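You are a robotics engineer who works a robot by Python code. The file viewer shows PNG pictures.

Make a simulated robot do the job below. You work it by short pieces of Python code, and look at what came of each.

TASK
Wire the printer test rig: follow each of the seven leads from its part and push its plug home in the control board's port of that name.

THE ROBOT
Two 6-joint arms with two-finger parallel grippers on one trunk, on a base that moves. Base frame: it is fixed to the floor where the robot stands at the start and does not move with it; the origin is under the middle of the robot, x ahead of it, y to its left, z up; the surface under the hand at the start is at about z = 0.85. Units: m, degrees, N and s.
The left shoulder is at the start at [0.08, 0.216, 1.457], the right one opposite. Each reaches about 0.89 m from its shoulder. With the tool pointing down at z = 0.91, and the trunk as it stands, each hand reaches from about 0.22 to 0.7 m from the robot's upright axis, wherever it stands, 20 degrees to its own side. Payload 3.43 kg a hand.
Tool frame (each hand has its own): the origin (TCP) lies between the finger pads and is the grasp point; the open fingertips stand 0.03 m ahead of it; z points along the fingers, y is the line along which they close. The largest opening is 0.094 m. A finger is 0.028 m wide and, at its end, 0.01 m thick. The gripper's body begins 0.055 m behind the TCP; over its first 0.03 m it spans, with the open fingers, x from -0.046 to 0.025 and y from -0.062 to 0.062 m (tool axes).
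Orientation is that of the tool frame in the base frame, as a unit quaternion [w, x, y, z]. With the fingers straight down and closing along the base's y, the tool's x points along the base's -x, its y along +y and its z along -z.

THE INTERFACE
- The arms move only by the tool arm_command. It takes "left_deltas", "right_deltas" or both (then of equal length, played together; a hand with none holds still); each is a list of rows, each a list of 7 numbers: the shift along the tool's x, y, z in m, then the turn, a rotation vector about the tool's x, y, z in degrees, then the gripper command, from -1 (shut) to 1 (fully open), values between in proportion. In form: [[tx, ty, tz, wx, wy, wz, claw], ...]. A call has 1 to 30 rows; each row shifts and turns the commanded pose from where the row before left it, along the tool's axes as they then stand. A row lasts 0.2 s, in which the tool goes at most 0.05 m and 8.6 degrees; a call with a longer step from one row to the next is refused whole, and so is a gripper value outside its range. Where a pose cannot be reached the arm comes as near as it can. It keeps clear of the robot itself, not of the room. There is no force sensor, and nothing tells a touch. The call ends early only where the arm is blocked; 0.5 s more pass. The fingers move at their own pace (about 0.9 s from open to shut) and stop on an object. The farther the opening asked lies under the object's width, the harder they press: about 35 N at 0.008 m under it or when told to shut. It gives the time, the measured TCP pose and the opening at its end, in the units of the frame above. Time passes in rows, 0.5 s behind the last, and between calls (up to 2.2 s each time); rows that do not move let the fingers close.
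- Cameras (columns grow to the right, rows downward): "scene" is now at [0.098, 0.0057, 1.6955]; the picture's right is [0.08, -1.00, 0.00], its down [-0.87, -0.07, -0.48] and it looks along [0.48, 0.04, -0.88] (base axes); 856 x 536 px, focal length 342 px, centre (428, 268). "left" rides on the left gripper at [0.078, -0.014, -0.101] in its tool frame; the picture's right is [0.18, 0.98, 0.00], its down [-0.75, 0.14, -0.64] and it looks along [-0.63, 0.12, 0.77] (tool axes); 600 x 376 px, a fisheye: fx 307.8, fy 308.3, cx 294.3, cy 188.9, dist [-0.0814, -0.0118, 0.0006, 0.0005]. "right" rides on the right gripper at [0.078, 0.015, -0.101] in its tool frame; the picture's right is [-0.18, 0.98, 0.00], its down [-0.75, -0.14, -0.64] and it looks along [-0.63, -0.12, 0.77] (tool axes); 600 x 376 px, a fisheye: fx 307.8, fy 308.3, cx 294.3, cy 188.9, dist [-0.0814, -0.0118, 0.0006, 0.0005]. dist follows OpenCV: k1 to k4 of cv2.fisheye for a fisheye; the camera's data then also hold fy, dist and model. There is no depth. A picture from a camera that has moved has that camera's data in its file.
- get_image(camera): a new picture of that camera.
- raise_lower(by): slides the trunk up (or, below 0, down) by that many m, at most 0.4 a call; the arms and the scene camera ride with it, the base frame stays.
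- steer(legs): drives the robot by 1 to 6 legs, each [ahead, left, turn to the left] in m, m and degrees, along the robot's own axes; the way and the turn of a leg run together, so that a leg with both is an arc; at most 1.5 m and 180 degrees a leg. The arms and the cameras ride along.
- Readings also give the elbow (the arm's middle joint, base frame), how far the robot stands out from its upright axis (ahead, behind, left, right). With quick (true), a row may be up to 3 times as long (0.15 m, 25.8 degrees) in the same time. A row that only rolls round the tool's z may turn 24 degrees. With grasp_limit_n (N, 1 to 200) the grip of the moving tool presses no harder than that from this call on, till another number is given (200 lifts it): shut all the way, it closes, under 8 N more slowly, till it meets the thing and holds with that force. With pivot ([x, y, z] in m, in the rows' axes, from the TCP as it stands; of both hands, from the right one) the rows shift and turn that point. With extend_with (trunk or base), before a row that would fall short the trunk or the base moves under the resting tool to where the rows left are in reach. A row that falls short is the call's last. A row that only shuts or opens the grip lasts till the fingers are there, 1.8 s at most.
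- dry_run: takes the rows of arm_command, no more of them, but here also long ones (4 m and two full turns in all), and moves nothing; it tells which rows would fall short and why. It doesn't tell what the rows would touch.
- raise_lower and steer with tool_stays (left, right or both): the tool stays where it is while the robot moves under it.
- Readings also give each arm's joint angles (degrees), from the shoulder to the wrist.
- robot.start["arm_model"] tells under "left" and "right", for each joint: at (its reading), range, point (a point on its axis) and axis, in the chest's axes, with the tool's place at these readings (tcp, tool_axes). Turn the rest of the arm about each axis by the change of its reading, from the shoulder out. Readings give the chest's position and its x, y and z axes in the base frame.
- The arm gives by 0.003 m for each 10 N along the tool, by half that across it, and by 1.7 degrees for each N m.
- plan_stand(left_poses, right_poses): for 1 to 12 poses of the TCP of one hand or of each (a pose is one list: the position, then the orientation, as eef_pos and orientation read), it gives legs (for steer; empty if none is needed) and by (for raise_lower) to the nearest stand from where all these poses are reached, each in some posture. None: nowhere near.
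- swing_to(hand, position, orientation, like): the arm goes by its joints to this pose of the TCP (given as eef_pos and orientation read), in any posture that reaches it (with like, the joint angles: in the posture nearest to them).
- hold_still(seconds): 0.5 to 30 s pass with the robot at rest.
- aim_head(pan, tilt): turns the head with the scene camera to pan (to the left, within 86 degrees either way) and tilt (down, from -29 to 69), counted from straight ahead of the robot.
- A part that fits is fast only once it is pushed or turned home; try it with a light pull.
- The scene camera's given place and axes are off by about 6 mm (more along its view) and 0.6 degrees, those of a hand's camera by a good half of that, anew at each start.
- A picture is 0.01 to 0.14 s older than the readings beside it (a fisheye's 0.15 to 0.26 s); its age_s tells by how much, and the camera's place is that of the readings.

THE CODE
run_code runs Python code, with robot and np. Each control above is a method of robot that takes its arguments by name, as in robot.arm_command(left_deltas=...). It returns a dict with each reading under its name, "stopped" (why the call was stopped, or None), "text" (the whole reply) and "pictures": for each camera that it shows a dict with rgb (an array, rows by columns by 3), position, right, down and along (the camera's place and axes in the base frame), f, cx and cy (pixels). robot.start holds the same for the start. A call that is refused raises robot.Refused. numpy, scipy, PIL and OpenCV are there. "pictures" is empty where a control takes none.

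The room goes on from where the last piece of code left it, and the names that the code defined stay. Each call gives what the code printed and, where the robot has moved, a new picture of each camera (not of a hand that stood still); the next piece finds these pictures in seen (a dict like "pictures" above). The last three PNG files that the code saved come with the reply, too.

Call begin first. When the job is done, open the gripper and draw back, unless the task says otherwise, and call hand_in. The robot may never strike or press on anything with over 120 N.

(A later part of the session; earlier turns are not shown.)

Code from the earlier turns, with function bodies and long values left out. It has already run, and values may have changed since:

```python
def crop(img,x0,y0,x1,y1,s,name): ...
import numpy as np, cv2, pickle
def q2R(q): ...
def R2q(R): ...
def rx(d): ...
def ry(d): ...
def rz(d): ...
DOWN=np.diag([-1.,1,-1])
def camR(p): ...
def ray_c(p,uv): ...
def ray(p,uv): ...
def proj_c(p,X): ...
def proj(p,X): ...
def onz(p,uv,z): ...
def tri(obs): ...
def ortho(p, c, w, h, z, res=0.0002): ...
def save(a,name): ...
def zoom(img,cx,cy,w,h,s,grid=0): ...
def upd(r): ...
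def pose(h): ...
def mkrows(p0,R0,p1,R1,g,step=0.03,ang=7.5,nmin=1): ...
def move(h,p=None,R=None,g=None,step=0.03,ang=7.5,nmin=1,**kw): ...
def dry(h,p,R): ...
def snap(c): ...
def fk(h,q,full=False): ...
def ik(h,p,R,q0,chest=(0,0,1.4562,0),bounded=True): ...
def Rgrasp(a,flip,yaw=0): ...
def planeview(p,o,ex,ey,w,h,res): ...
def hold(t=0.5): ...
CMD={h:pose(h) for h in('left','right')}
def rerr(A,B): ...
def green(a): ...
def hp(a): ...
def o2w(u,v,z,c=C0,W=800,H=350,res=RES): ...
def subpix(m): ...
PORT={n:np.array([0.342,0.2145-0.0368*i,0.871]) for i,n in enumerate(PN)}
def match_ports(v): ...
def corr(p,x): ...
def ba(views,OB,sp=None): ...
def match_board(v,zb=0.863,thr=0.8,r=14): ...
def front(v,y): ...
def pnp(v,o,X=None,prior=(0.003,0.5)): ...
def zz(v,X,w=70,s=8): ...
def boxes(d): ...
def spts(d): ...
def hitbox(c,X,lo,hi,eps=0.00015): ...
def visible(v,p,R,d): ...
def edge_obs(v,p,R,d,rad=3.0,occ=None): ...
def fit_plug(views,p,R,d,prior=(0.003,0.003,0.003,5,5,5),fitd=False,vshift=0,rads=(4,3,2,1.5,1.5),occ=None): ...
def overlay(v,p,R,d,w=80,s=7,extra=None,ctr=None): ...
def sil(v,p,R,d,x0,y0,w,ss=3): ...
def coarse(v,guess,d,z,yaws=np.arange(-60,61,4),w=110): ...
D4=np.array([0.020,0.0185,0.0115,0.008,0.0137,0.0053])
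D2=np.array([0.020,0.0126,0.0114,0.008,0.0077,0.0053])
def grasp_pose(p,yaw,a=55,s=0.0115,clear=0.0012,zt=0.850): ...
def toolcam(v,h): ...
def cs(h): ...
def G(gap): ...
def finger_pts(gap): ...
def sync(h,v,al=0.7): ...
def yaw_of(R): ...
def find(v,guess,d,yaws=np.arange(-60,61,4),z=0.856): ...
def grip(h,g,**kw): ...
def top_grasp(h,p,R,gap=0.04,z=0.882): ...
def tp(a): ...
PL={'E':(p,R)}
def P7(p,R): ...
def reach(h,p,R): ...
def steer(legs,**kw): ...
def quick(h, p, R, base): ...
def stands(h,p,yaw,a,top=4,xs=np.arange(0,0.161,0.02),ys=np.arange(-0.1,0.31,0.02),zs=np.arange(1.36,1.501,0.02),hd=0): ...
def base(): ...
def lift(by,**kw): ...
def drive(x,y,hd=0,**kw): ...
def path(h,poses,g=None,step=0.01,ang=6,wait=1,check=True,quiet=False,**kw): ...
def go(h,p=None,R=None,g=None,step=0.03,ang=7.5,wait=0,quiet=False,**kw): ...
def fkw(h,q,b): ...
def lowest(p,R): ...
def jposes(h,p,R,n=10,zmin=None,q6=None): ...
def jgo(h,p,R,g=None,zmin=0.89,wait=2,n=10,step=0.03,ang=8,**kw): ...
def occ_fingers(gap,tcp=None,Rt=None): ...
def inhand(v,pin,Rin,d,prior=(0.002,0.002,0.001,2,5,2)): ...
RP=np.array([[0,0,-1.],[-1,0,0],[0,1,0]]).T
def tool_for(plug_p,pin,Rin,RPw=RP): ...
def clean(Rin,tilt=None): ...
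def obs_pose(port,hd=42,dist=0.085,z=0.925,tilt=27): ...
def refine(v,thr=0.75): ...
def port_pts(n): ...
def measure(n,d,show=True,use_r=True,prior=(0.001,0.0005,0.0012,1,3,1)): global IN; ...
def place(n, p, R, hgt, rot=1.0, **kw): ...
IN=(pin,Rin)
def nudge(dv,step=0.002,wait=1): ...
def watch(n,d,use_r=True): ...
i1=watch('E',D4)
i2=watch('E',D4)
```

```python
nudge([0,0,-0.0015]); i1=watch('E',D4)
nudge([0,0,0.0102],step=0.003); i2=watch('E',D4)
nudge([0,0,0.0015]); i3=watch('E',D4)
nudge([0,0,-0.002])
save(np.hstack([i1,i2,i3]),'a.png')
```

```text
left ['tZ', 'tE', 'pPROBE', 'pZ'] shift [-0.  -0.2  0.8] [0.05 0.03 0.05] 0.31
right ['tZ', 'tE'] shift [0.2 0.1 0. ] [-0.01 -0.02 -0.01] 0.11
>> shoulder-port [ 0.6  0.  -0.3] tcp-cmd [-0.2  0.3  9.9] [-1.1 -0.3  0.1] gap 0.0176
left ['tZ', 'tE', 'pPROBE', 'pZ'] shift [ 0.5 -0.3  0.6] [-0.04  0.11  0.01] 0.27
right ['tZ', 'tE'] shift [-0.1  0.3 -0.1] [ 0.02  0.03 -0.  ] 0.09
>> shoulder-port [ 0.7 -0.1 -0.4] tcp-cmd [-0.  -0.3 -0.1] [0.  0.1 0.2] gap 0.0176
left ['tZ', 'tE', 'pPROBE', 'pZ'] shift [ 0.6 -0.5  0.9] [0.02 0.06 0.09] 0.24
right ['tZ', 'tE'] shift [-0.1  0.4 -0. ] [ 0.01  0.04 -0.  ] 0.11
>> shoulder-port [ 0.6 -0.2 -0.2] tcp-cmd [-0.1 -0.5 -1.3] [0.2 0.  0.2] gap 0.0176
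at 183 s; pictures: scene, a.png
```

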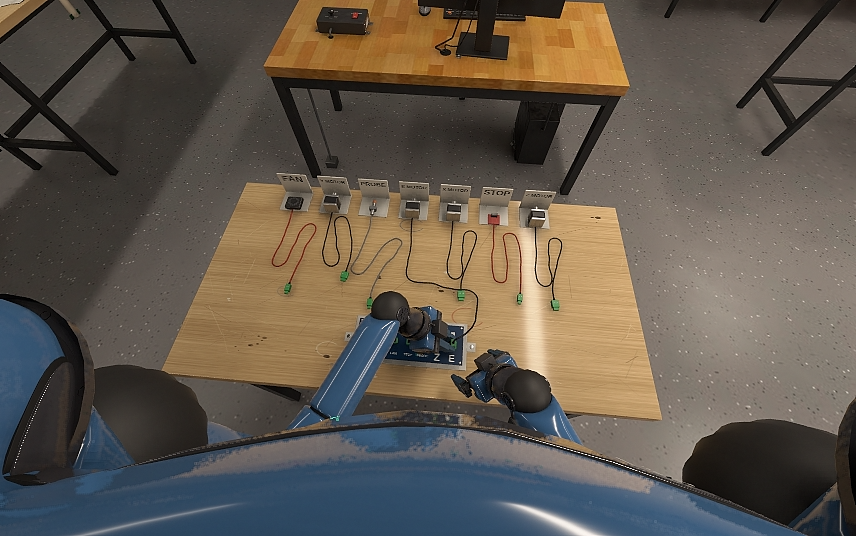

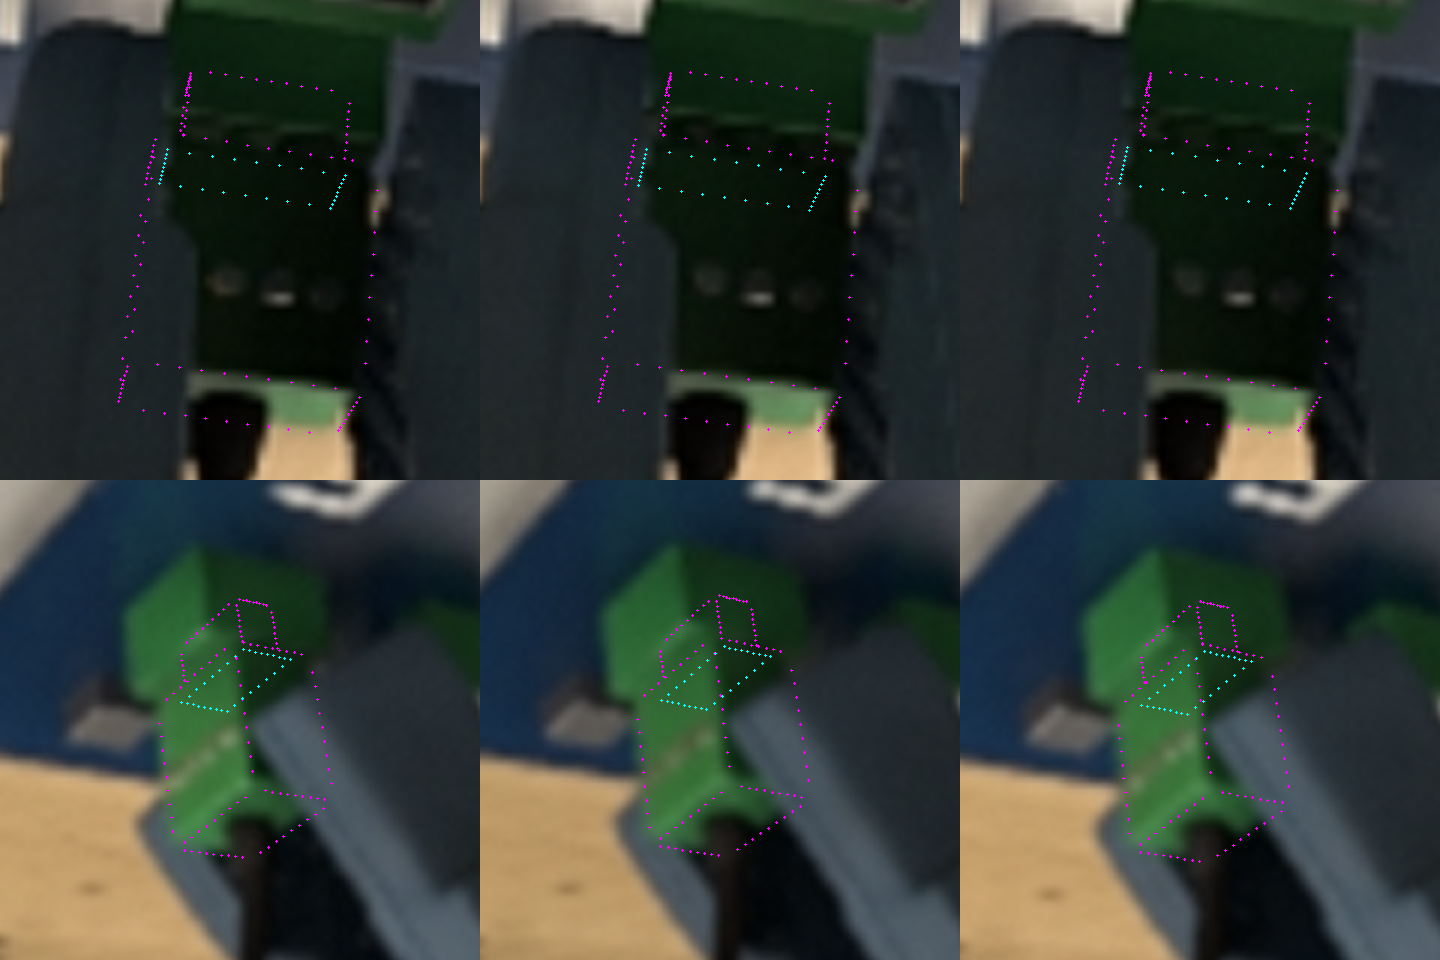

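```python
def release(n,d,back=0.04):
    grip('left',G(d[1]+0.014))
    c,Rc=CMD['left']; go('left',c-back*Rc[:,2]+[0,0.01,0],step=0.01,wait=1)
def seated(n,d,use_r=True):
    vs=[refine(cs('left'))]+([refine(cs('right'))] if use_r else [])
    return np.hstack([overlay(x,PORT[n],RP,d,80,7) for x in vs])
release('E',D4)
save(seated('E',D4),'a.png')
```

```text
gap 0.033
left [0.3436 0.0502 0.9393] err [-0.7  0.5  1.4] [-0.05 -0.04  0.21] gap 0.033 J [-17.4, -12.8, 0.0, 112.5, 31.9, -88.7, -71.2]
left ['tZ', 'tE', 'pPROBE', 'pZ'] shift [-0.7 -0.6 -1. ] [0.12 0.02 0.02] 0.15
right ['tZ', 'tE'] shift [-0.   0.1 -0.1] [ 0.01  0.   -0.01] 0.08
at 185 s; pictures: scene, left, a.png
```

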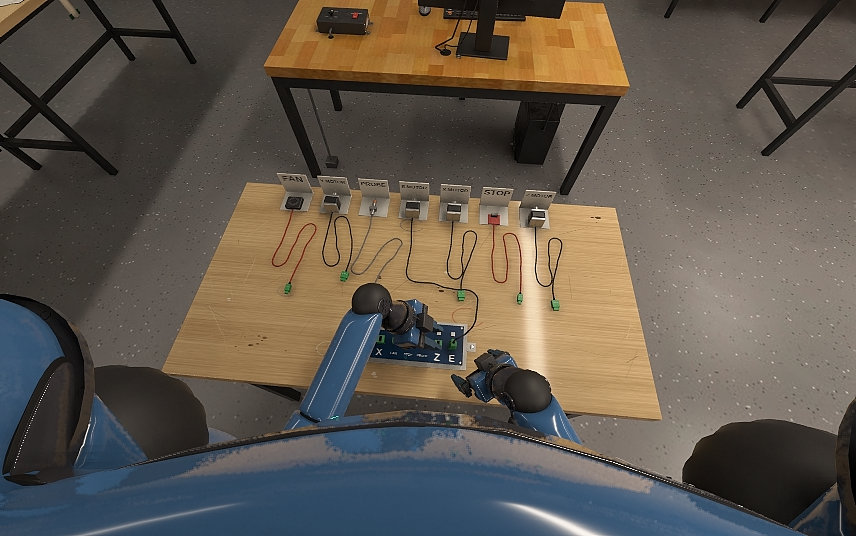

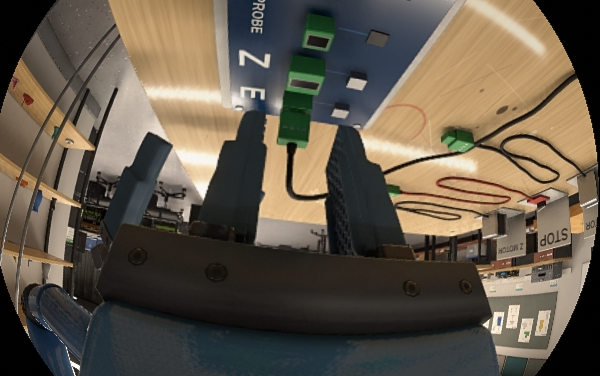

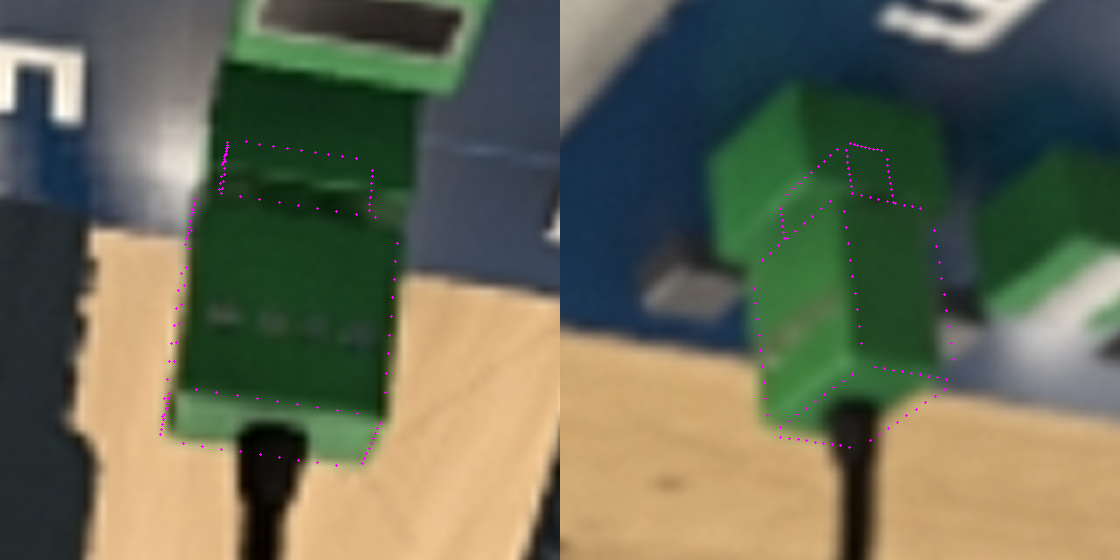

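```python
go('right',[0.38,-0.2,0.95],rz(20)@ry(-10)@DOWN,quiet=True)
go('right',[0.48,-0.26,0.93],DOWN,g=G(0.04),wait=2)
go('left',[0.40,0.10,0.96],rz(-60)@ry(-15)@DOWN,quiet=True)
go('left',[0.49,0.04,0.95],DOWN,g=G(0.04),wait=2)
v=cs('left'); sync('left',v)
PL['X']=find(v,(0.485,-0.02),D4); PL['PROBE']=find(v,(0.44,0.22),D2)
vr=cs('right'); sync('right',vr); PL['Z']=find(vr,(0.48,-0.27),D4); PL['STOP']=find(vr,(0.485,-0.177),D2)
save(ortho(v,(0.49,0.02),0.3,0.2,0.855,0.00025),'a.png')
```

```text
right [ 0.4809 -0.2602  0.9301] err [ 0.9 -0.2  0.1] [-0.23  0.11 -0.11] gap 0.0395 J [10.7, 8.1, 0.0, 94.8, -0.3, -103.0, -10.2]
left [0.4903 0.0411 0.9499] err [ 0.3  1.1 -0.1] [ 0.   -0.11  0.  ] gap 0.0398 J [-26.8, 16.8, 0.0, 86.5, 0.0, -103.3, 26.3]
plug [ 0.4812 -0.0213  0.856 ] yaw 3.2 fit (0.27, 129) sil 0.12
plug [0.435  0.2246 0.856 ] yaw 2.6 fit (0.21, 152) sil 0.13
plug [ 0.4748 -0.273   0.856 ] yaw 5.2 fit (0.33, 125) sil 0.15
plug [ 0.4843 -0.1771  0.8559] yaw -5.9 fit (0.37, 151) sil 0.13
at 193 s; pictures: scene, right, left, a.png
```

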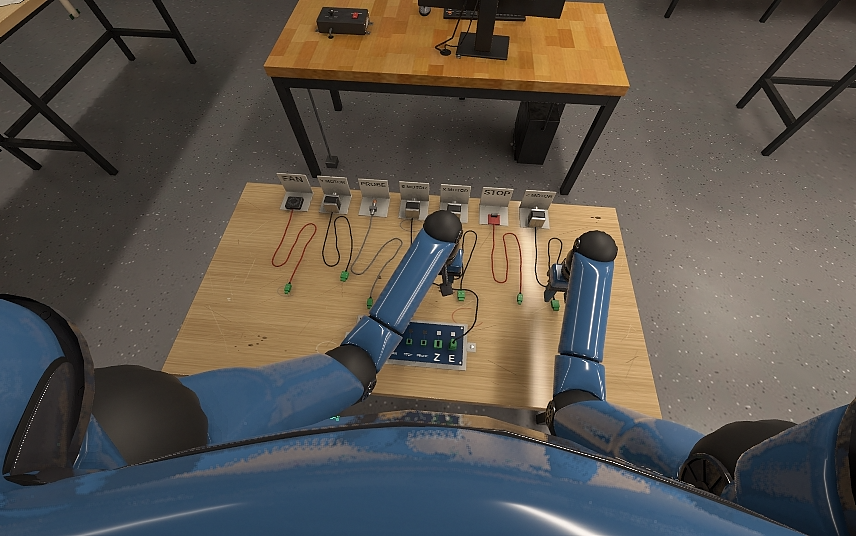

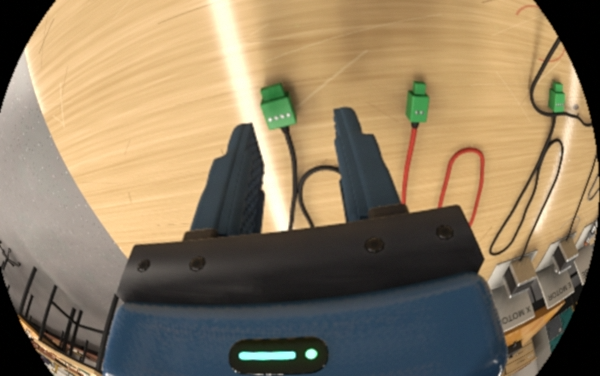

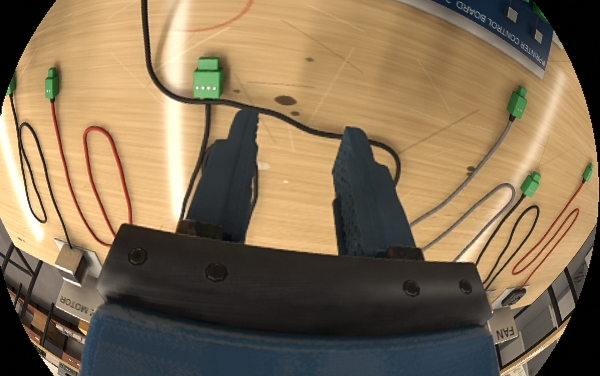

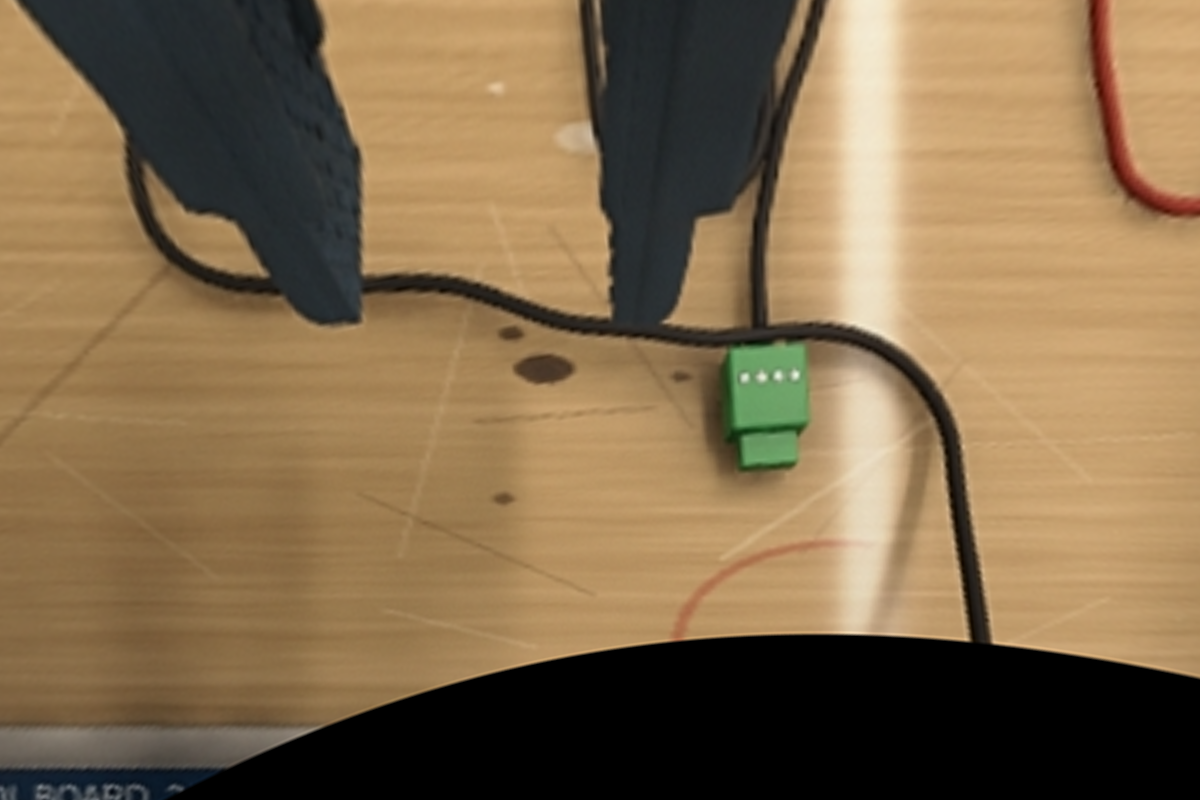

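```python
def top_grasp(h,p,R,gap=0.036,z=0.882,s=0.010,d=None):
    yaw=yaw_of(R); c=p-s*R[:,0]
    go(h,[c[0],c[1],CMD[h][0][2]],rz(yaw)@DOWN,g=G(gap),quiet=True)
    go(h,[c[0],c[1],0.908],wait=2,quiet=True)
    if d is not None:
        v=cs(h); sync(h,v); p,R=find(v,p,d,yaw+np.arange(-12,13,4)); yaw=yaw_of(R); c=p-s*R[:,0]
        go(h,[c[0],c[1],0.90],rz(yaw)@DOWN,quiet=True)
    go(h,[c[0],c[1],z],step=0.008,wait=1)
    grip(h,-1)
def lay(h,xy,yaw,d,via=(),gap=0.04,zc=0.895):
    c,Rc=CMD[h]
    ps=[([c[0],c[1],zc],Rc)]+[([a[0],a[1],a[3] if len(a)>3 else zc],rz(a[2])@DOWN) for a in via]+[([xy[0],xy[1],0.89],rz(yaw)@DOWN)]
    path(h,ps,step=0.02,quiet=True)
    go(h,[xy[0],xy[1],0.882],step=0.005,wait=1,quiet=True)
    grip(h,G(gap))
    go(h,[xy[0],xy[1],0.92],step=0.015,wait=2)
    v=cs(h); sync(h,v,0.5); p,R=find(v,np.array([xy[0],xy[1],0])+rz(yaw)@[-0.01,0,0],d,yaw+np.arange(-60,61,4)); return p,R,overlay(v,p,R,d)
top_grasp('left',*PL['PROBE'],gap=0.032,d=D2)
p,R,im=lay('left',(0.445,0.085),45,D2,via=[(0.45,0.17,40)]); PL['PROBE']=(p,R); save(im,'a.png')
```

```text
plug [0.4358 0.2218 0.856 ] yaw 2.3 fit (0.27, 124) sil 0.11
left [0.4441 0.2223 0.8828] err [-1.7  0.1  0.8] [ 0.23 -0.11  0.14] gap 0.0318 J [-3.9, 1.4, 0.0, 94.4, -0.2, -95.8, 5.8]
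gap 0.0118
gap 0.0397
left [0.4459 0.0859 0.9217] err [0.9 0.9 1.7] [-0.17 -0.19  0.03] gap 0.0397 J [-23.9, 6.7, 0.0, 95.0, 0.0, -101.6, 68.7]
plug [0.4401 0.0788 0.856 ] yaw 45.4 fit (0.22, 154) sil 0.09
at 204 s; pictures: scene, left, a.png
```

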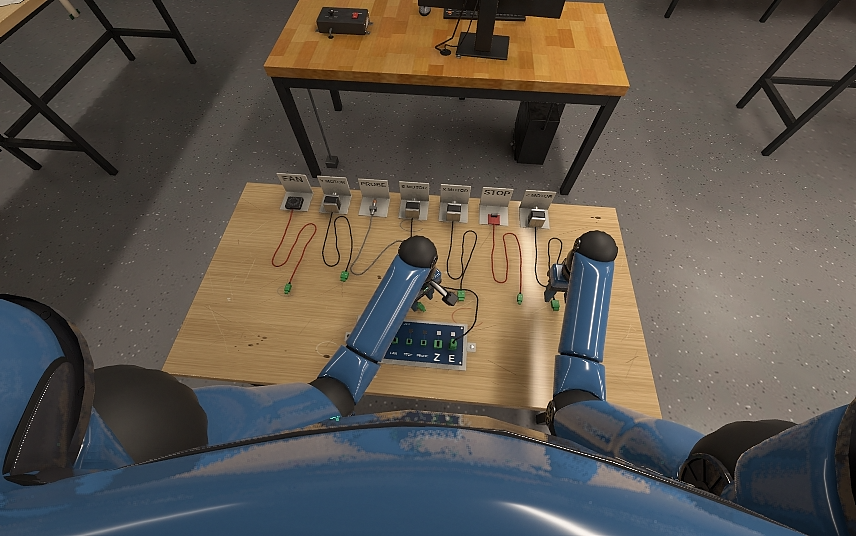

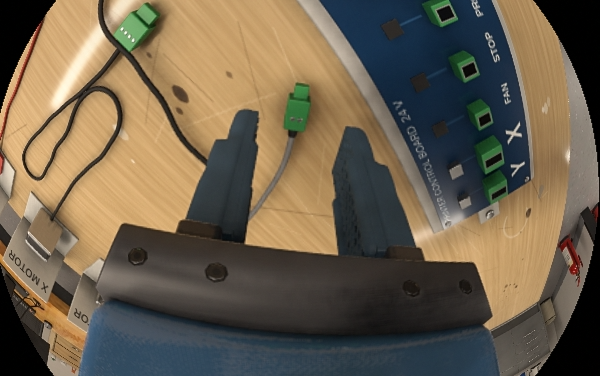

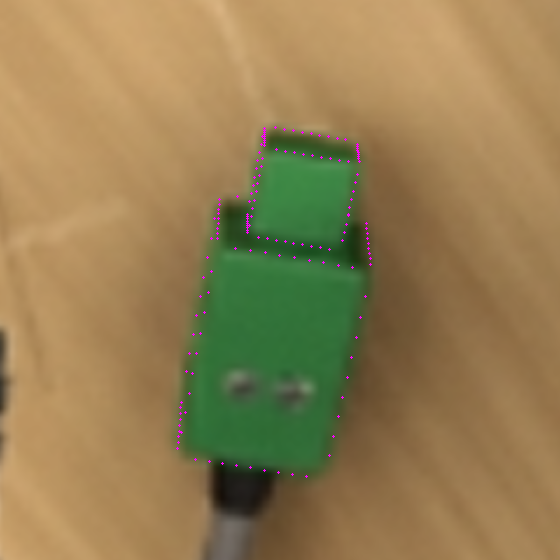

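```python
go('left',[0.46,0.05,0.945],DOWN,quiet=True)
top_grasp('left',*PL['X'],gap=0.031,s=0.002,d=D4)
c=CMD['left'][0]
path('left',[([c[0]-0.012,c[1],0.888],CMD['left'][1]),([0.465,0.03,0.905],rz(-20)@DOWN),([0.475,0.12,0.91],rz(-40)@DOWN)],step=0.015)
```

```text
plug [ 0.4809 -0.0213  0.8559] yaw 3.2 fit (0.23, 152) sil 0.07
left [ 0.4838 -0.0213  0.8815] err [ 0.9 -0.1 -0.5] [-0.12  0.23  0.15] gap 0.0308 J [-33.6, 21.2, 0.0, 68.0, 0.2, -89.2, 36.4]
gap 0.018
left [0.4751 0.1206 0.9111] err [0.1 0.6 1.1] [0.04 0.11 0.23] gap 0.018 J [-17.9, 9.4, 0.0, 89.6, 0.0, -99.2, -22.4]
at 214 s; pictures: scene, left
```

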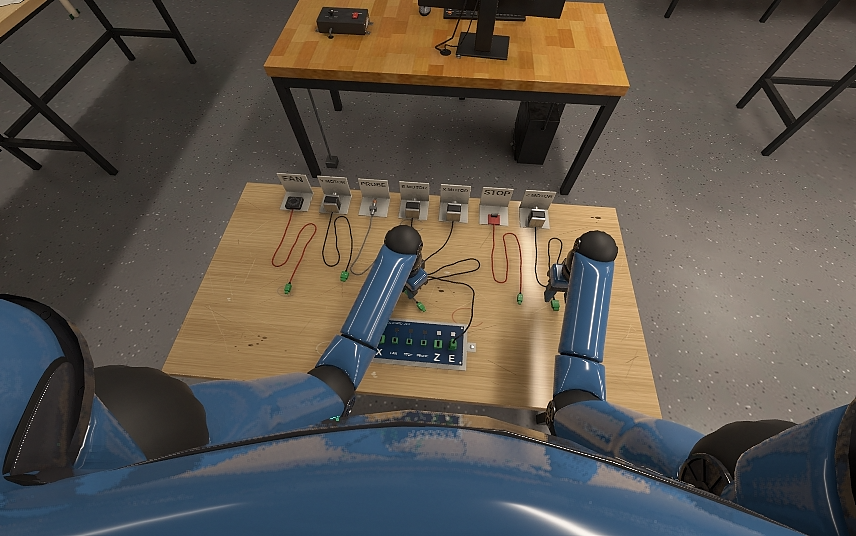

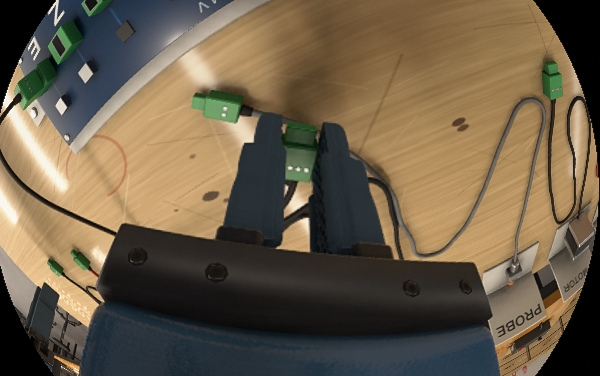

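```python
p,R,im=lay('left',(0.36,0.36),-50,D4,via=[(0.465,0.22,-55),(0.41,0.30,-55)],zc=0.91); PL['X']=(p,R)
go('left',[0.38,0.42,0.96],DOWN,quiet=True)
sc=snap('scene'); save(ortho(sc,(0.52,0.1),1.0,0.55,0.852,0.0007),'a.png')
```

```text
gap 0.0398
left [0.3587 0.3588 0.9216] err [-1.3 -1.2  1.6] [ 0.06 -0.15  0.31] gap 0.0398 J [22.0, -8.3, 0.0, 111.5, 0.1, -103.1, -72.2]
Traceback (most recent call last):
  File "code43", line 2, in <module>
    p,R,im=lay('left',(0.36,0.36),-50,D4,via=[(0.465,0.22,-55),(0.41,0.30,-55)],zc=0.91); PL['X']=(p,R)
           ~~~^^^^^^^^^^^^^^^^^^^^^^^^^^^^^^^^^^^^^^^^^^^^^^^^^^^^^^^^^^^^^^^^^^^^^^^^^^
  File "code41", line 18, in lay
    v=cs(h); sync(h,v,0.5); p,R=find(v,np.array([xy[0],xy[1],0])+rz(yaw)@[-0.01,0,0],d,yaw+np.arange(-60,61,4)); return p,R,overlay(v,p,R,d)
                                ~~~~^^^^^^^^^^^^^^^^^^^^^^^^^^^^^^^^^^^^^^^^^^^^^^^^^^^^^^^^^^^^^^^^^^^^^^^^^^^
  File "code16", line 6, in find
    e,p,R,yaw=coarse(v,np.array([guess[0],guess[1],z]),d,z,yaws)
              ~~~~~~^^^^^^^^^^^^^^^^^^^^^^^^^^^^^^^^^^^^^^^^^^^^
  File "code13", line 84, in coarse
    j=min([j for j in range(1,N) if st[j,4]>60],key=lambda j:np.hypot(*(cen[j]-w/2))); m=lab==j
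ValueError: min() iterable argument is empty
at 220 s; pictures: scene, left
```

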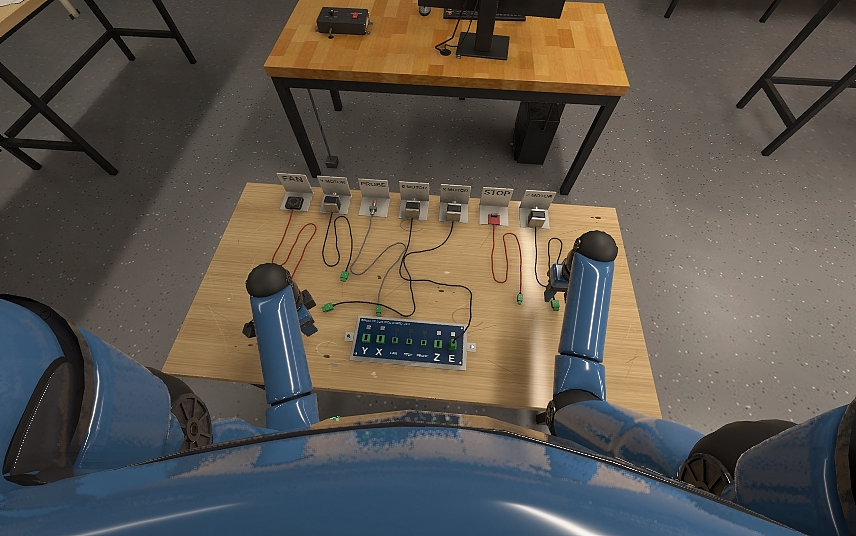

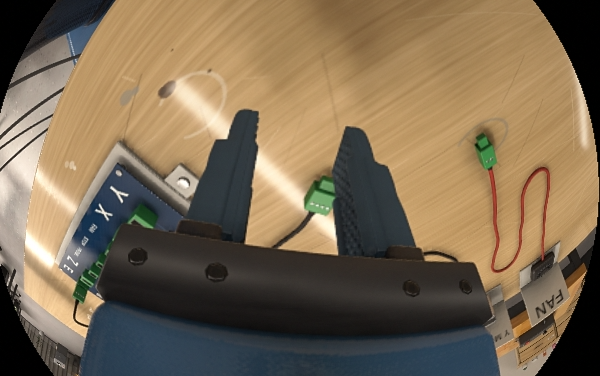

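```python
sc=snap('scene'); save(ortho(sc,(0.52,0.15),0.6,0.5,0.852,0.0005),'a.png')
go('left',[0.40,0.30,0.96],DOWN,quiet=True)
go('left',[0.52,0.16,0.98],ry(-5)@DOWN,g=1,wait=3)
v=cs('left'); save(ortho(v,(0.52,0.15),0.5,0.35,0.853,0.0004),'b.png')
```

```text
left [0.5207 0.159  0.9808] err [ 0.7 -1.   0.8] [0.22 0.3  0.12] gap 0.0941 J [-11.8, 13.7, 0.0, 96.5, -1.0, -105.6, 11.3]
at 224 s; pictures: scene, left, a.png, b.png
```

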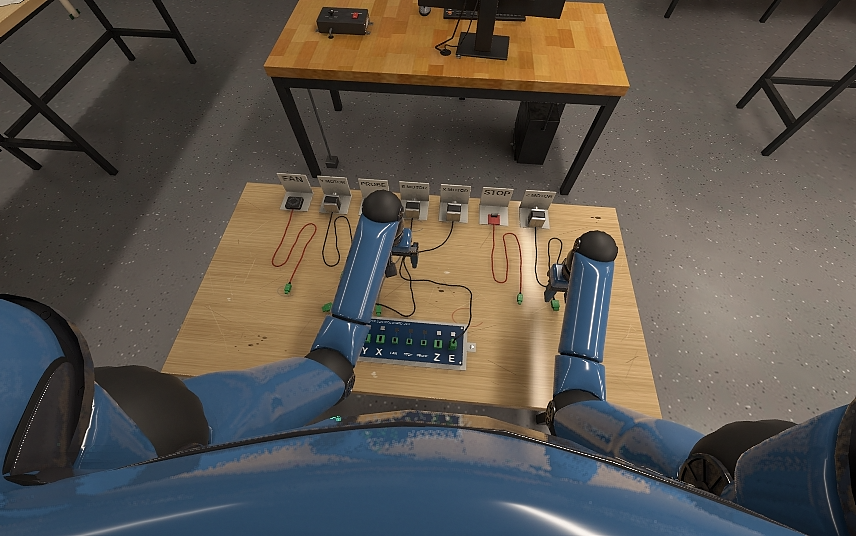

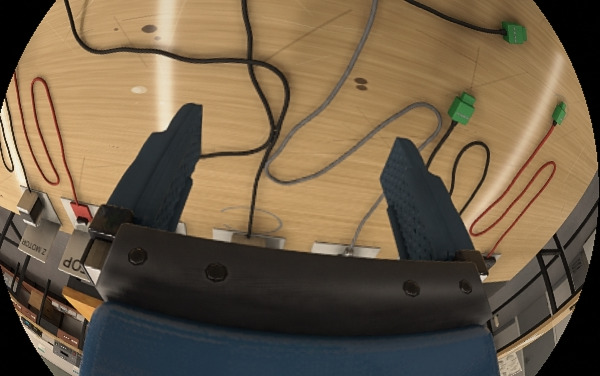

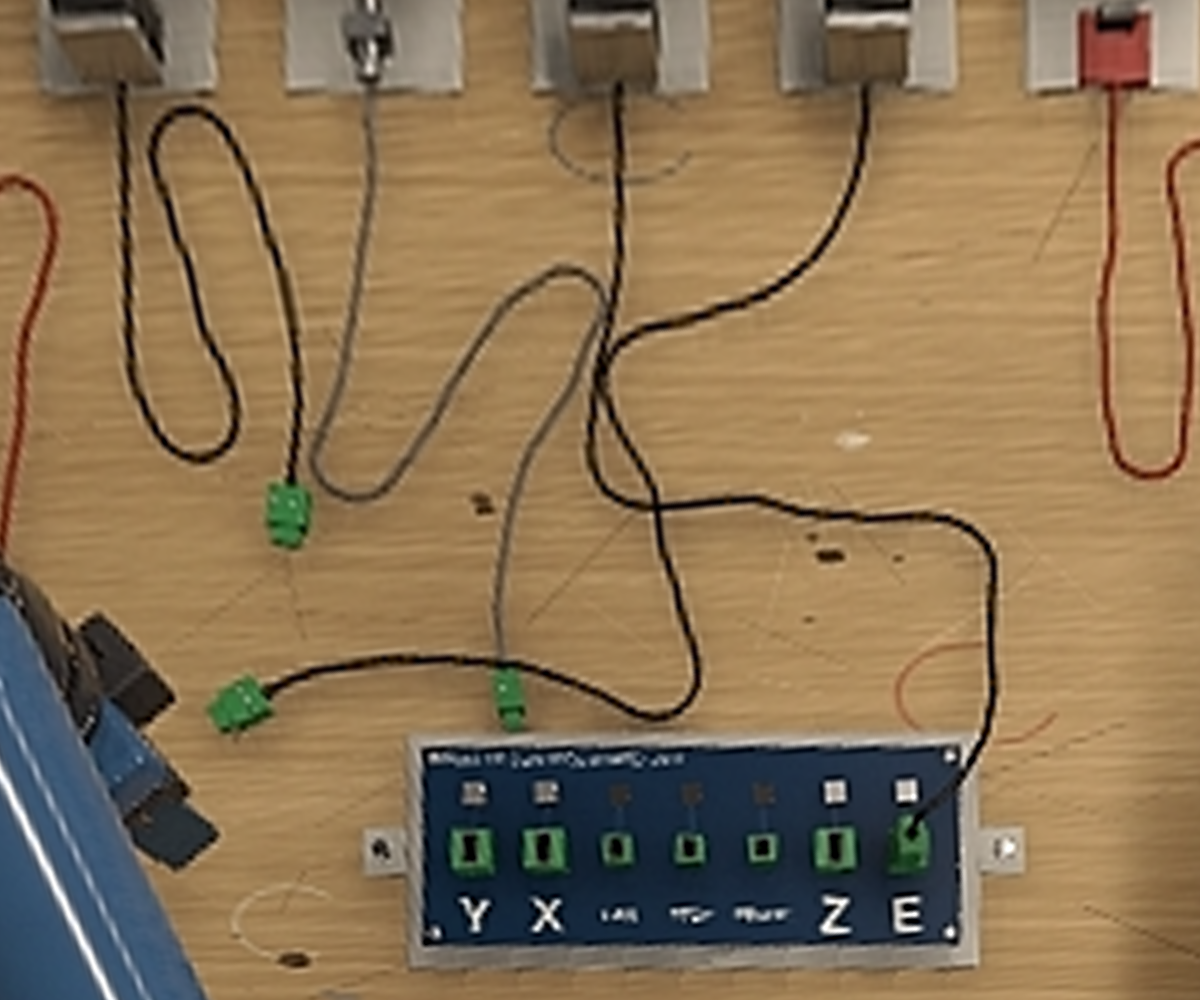

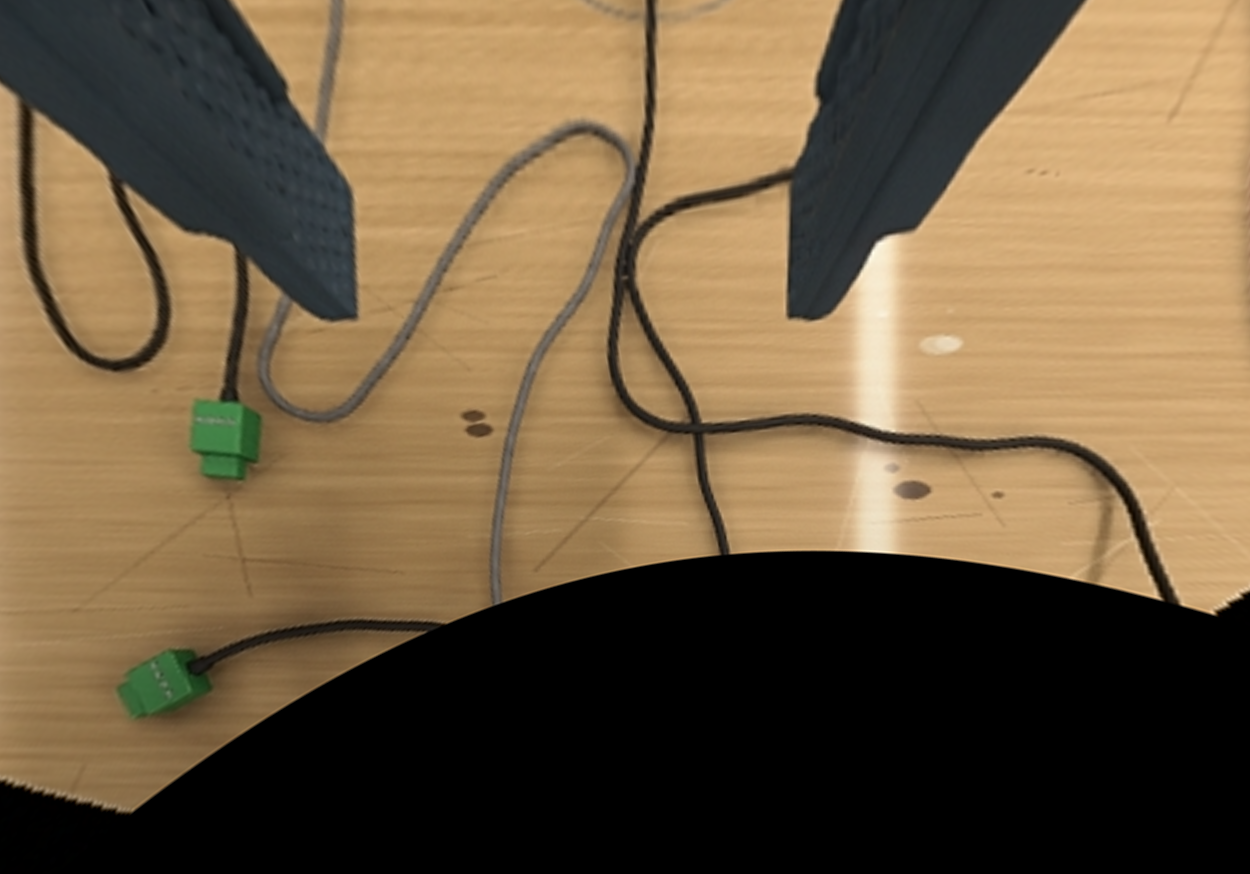

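```python
go('left',[0.43,0.20,0.925],DOWN,g=G(0.05),wait=3)
v=cs('left'); sync('left',v); p,R=find(v,(0.415,0.195),D2); PL['PROBE']=(p,R); i1=overlay(v,p,R,D2,140,5)
go('left',[0.42,0.32,0.925],rz(-60)@DOWN,wait=3)
v=cs('left'); p,R=find(v,(0.415,0.335),D4,np.arange(-100,-20,4)); PL['X']=(p,R); i2=overlay(v,p,R,D4,140,5)
save(np.hstack([i1,i2]),'a.png')
```

```text
left [0.4319 0.2006 0.9255] err [1.9 0.6 0.5] [0.34 0.   0.11] gap 0.0496 J [-7.9, -0.1, 0.0, 103.6, -0.4, -103.7, 7.4]
plug [0.419  0.1946 0.856 ] yaw 8.5 fit (0.26, 122) sil 0.09
left [0.4201 0.3203 0.9246] err [ 0.1  0.3 -0.4] [-0.21 -0.14  0.1 ] gap 0.0496 J [12.3, -1.0, 0.0, 104.7, 0.3, -103.6, -72.6]
plug [0.4178 0.3366 0.856 ] yaw -62.5 fit (0.4, 149) sil 0.13
at 228 s; pictures: scene, left, a.png
```

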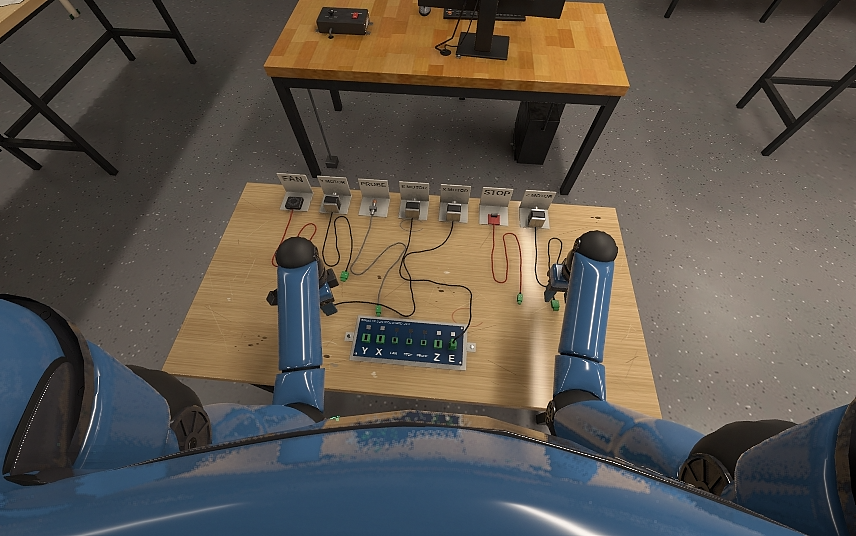

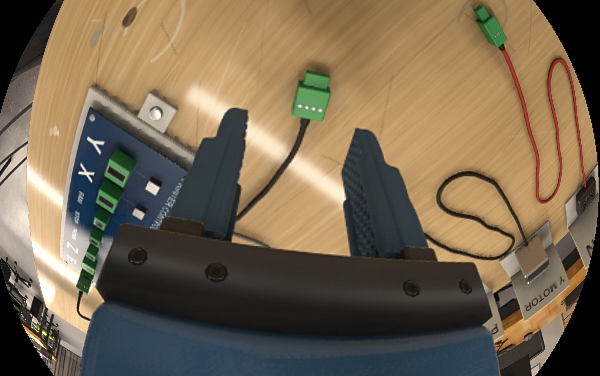

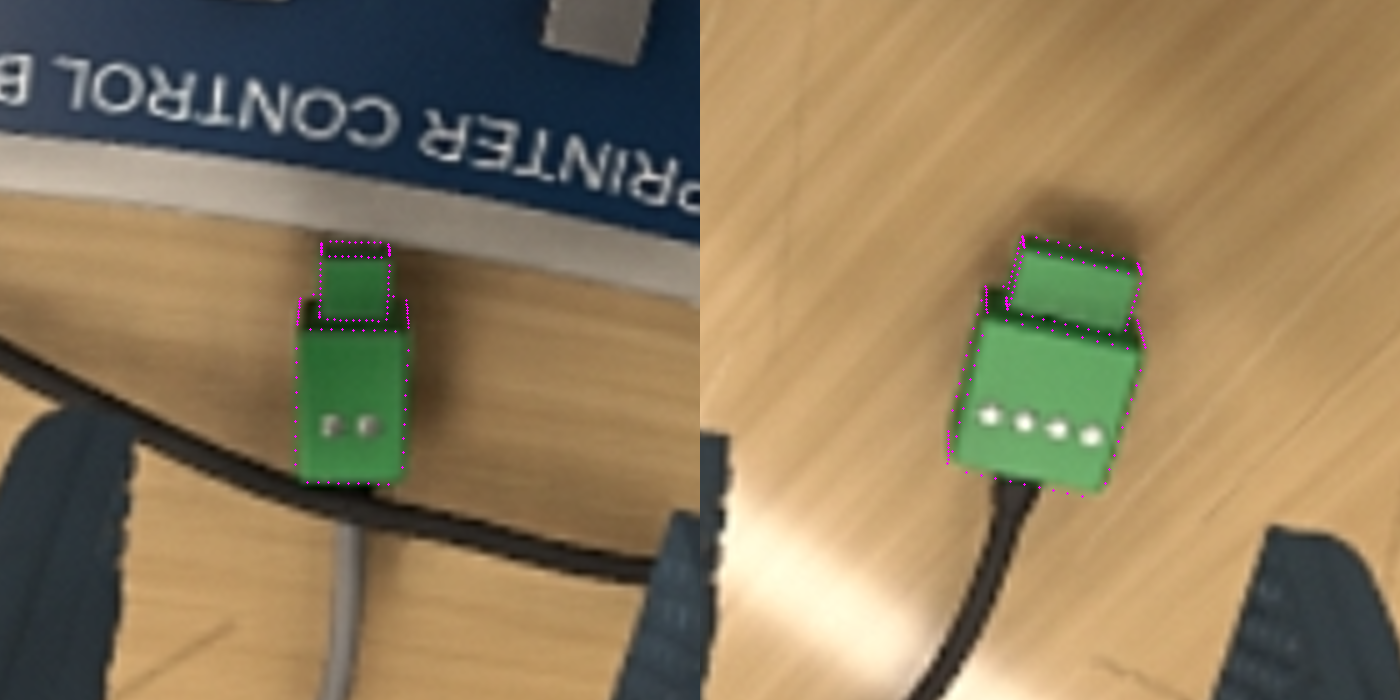

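```python
top_grasp('left',*PL['X'],gap=0.036,d=D4)
c=CMD['left'][0]
path('left',[([c[0],c[1],0.90],CMD['left'][1]),([0.46,0.32,0.96],rz(-70)@DOWN),([0.47,0.40,0.98],rz(-70)@DOWN)],step=0.015,wait=2)
sc=snap('scene'); save(ortho(sc,(0.52,0.15),0.7,0.5,0.852,0.0006),'a.png')
```

```text
plug [0.4179 0.337  0.856 ] yaw -62.9 fit (0.34, 149) sil 0.14
left [0.423  0.3288 0.8822] err [0.5 0.7 0.2] [ 0.29 -0.18  0.08] gap 0.0361 J [13.3, -0.6, 0.0, 96.6, -0.3, -95.9, -76.7]
gap 0.0182
left [0.4698 0.4006 0.9799] err [-0.2  0.6 -0.1] [-0.03  0.16  0.11] gap 0.0182 J [21.5, 11.7, 0.0, 99.2, -0.1, -111.0, -91.9]
at 236 s; pictures: scene, left, a.png
```

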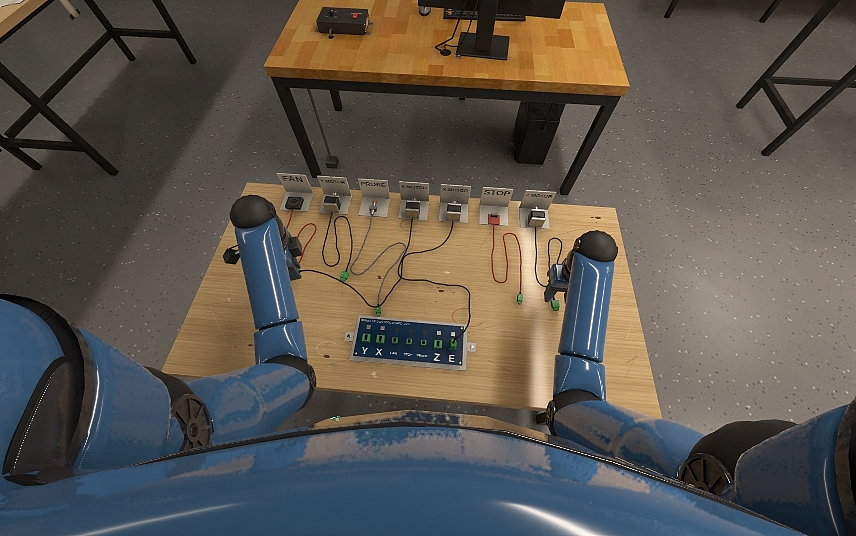

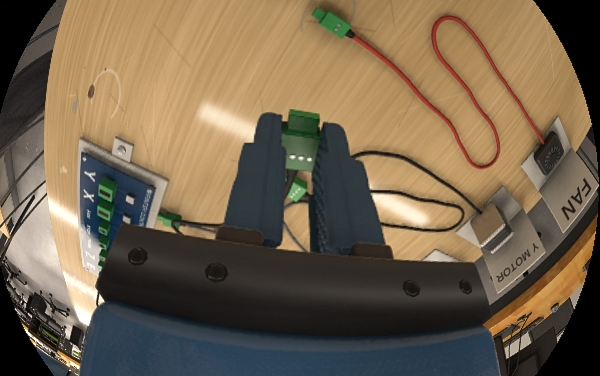

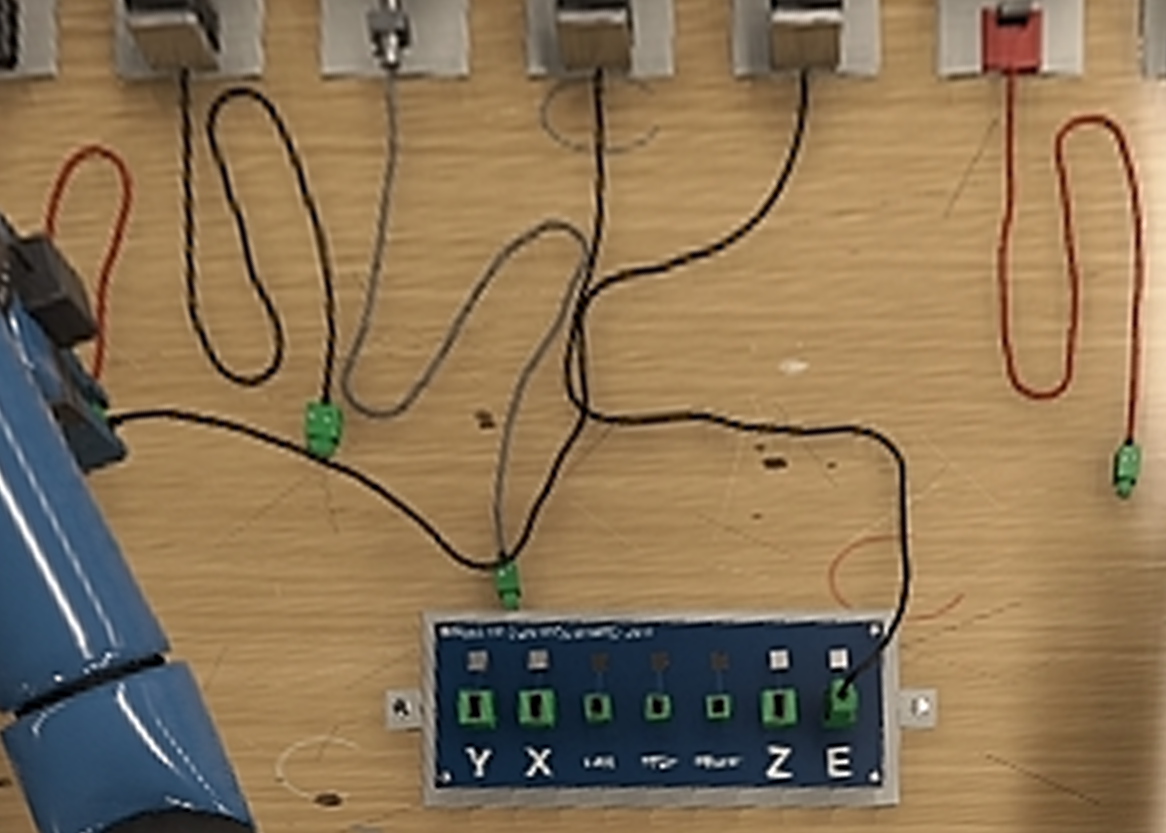

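```python
jgo('left',[0.50,0.41,1.08],rz(-35)@ry(-30)@DOWN,step=0.015)
sc=snap('scene'); save(ortho(sc,(0.52,0.15),0.7,0.5,0.852,0.0006),'a.png')
```

```text
q1 [  33.   14.    0.  110.   30. -110.  -55.] lowest [0.956 0.964 0.972 0.98  0.99  1.    1.011 1.022 1.034 1.047]
left [0.5001 0.4115 1.0797] err [ 0.1  1.5 -0.3] [ 0.22  0.14 -0.27] gap 0.0182 J [33.3, 13.6, 0.0, 110.4, 29.5, -109.7, -55.5]
at 238 s; pictures: scene, left, a.png
```

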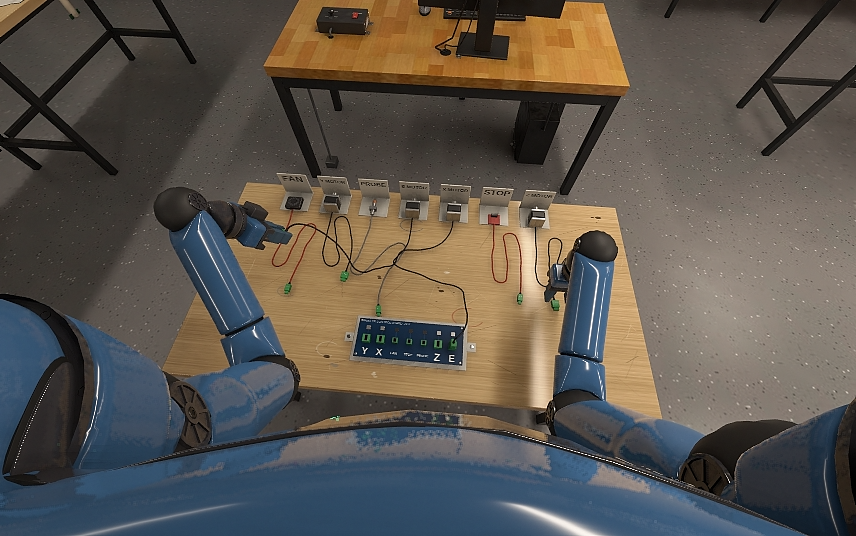

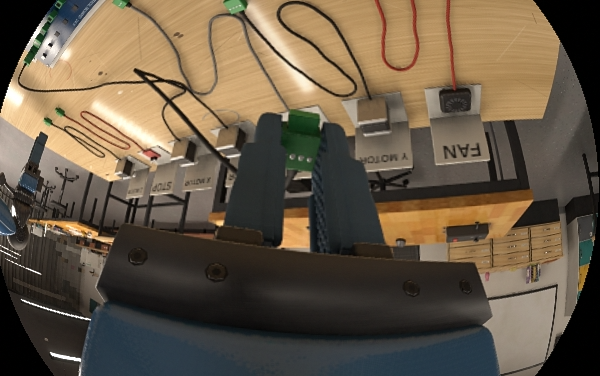

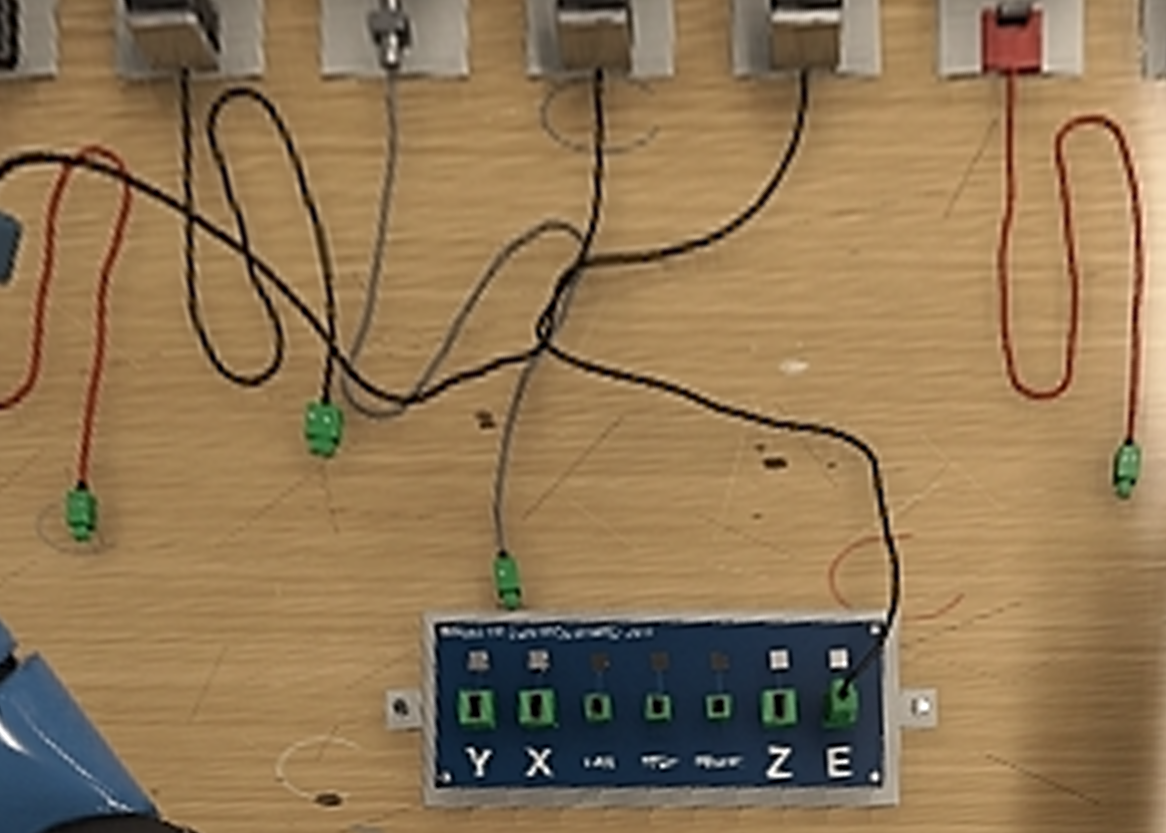

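```python
go('right',[0.46,-0.15,0.985],DOWN,quiet=True)
go('right',[0.44,0.10,0.985],DOWN,quiet=True)
go('right',[0.435,0.19,0.94],rz(8)@DOWN,wait=2)
v=cs('right'); sync('right',v); PL['PROBE']=find(v,(0.419,0.195),D2)
top_grasp('right',*PL['PROBE'],gap=0.032,s=0.012,d=D2)
p,R,im=lay('right',(0.445,0.06),45,D2,via=[(0.45,0.15,35)]); PL['PROBE']=(p,R); save(im,'a.png')
```

```text
right [0.4366 0.1893 0.942 ] err [ 1.6 -0.7  2. ] [0.22 0.13 0.02] gap 0.0395 J [-46.4, 26.7, 0.0, 69.9, 0.0, -96.6, 38.7]
plug [0.4174 0.1934 0.856 ] yaw 10.5 fit (0.25, 107) sil 0.1
plug [0.4167 0.195  0.856 ] yaw 10.2 fit (0.29, 127) sil 0.12
right [0.4279 0.1977 0.882 ] err [-0.6  0.6  0. ] [-0.01  0.11  0.02] gap 0.0312 J [-47.5, 28.2, 0.0, 56.9, 0.1, -85.0, 37.7]
gap 0.0116
gap 0.0398
right [0.4436 0.0595 0.9189] err [-1.4 -0.5 -1.1] [-0.02 -0.26  0.03] gap 0.0398 J [-33.9, 12.9, 0.0, 86.8, 0.0, -99.6, -10.6]
plug [0.4371 0.0499 0.8559] yaw 47.3 fit (0.29, 143) sil 0.12
at 254 s; pictures: scene, right, a.png
```

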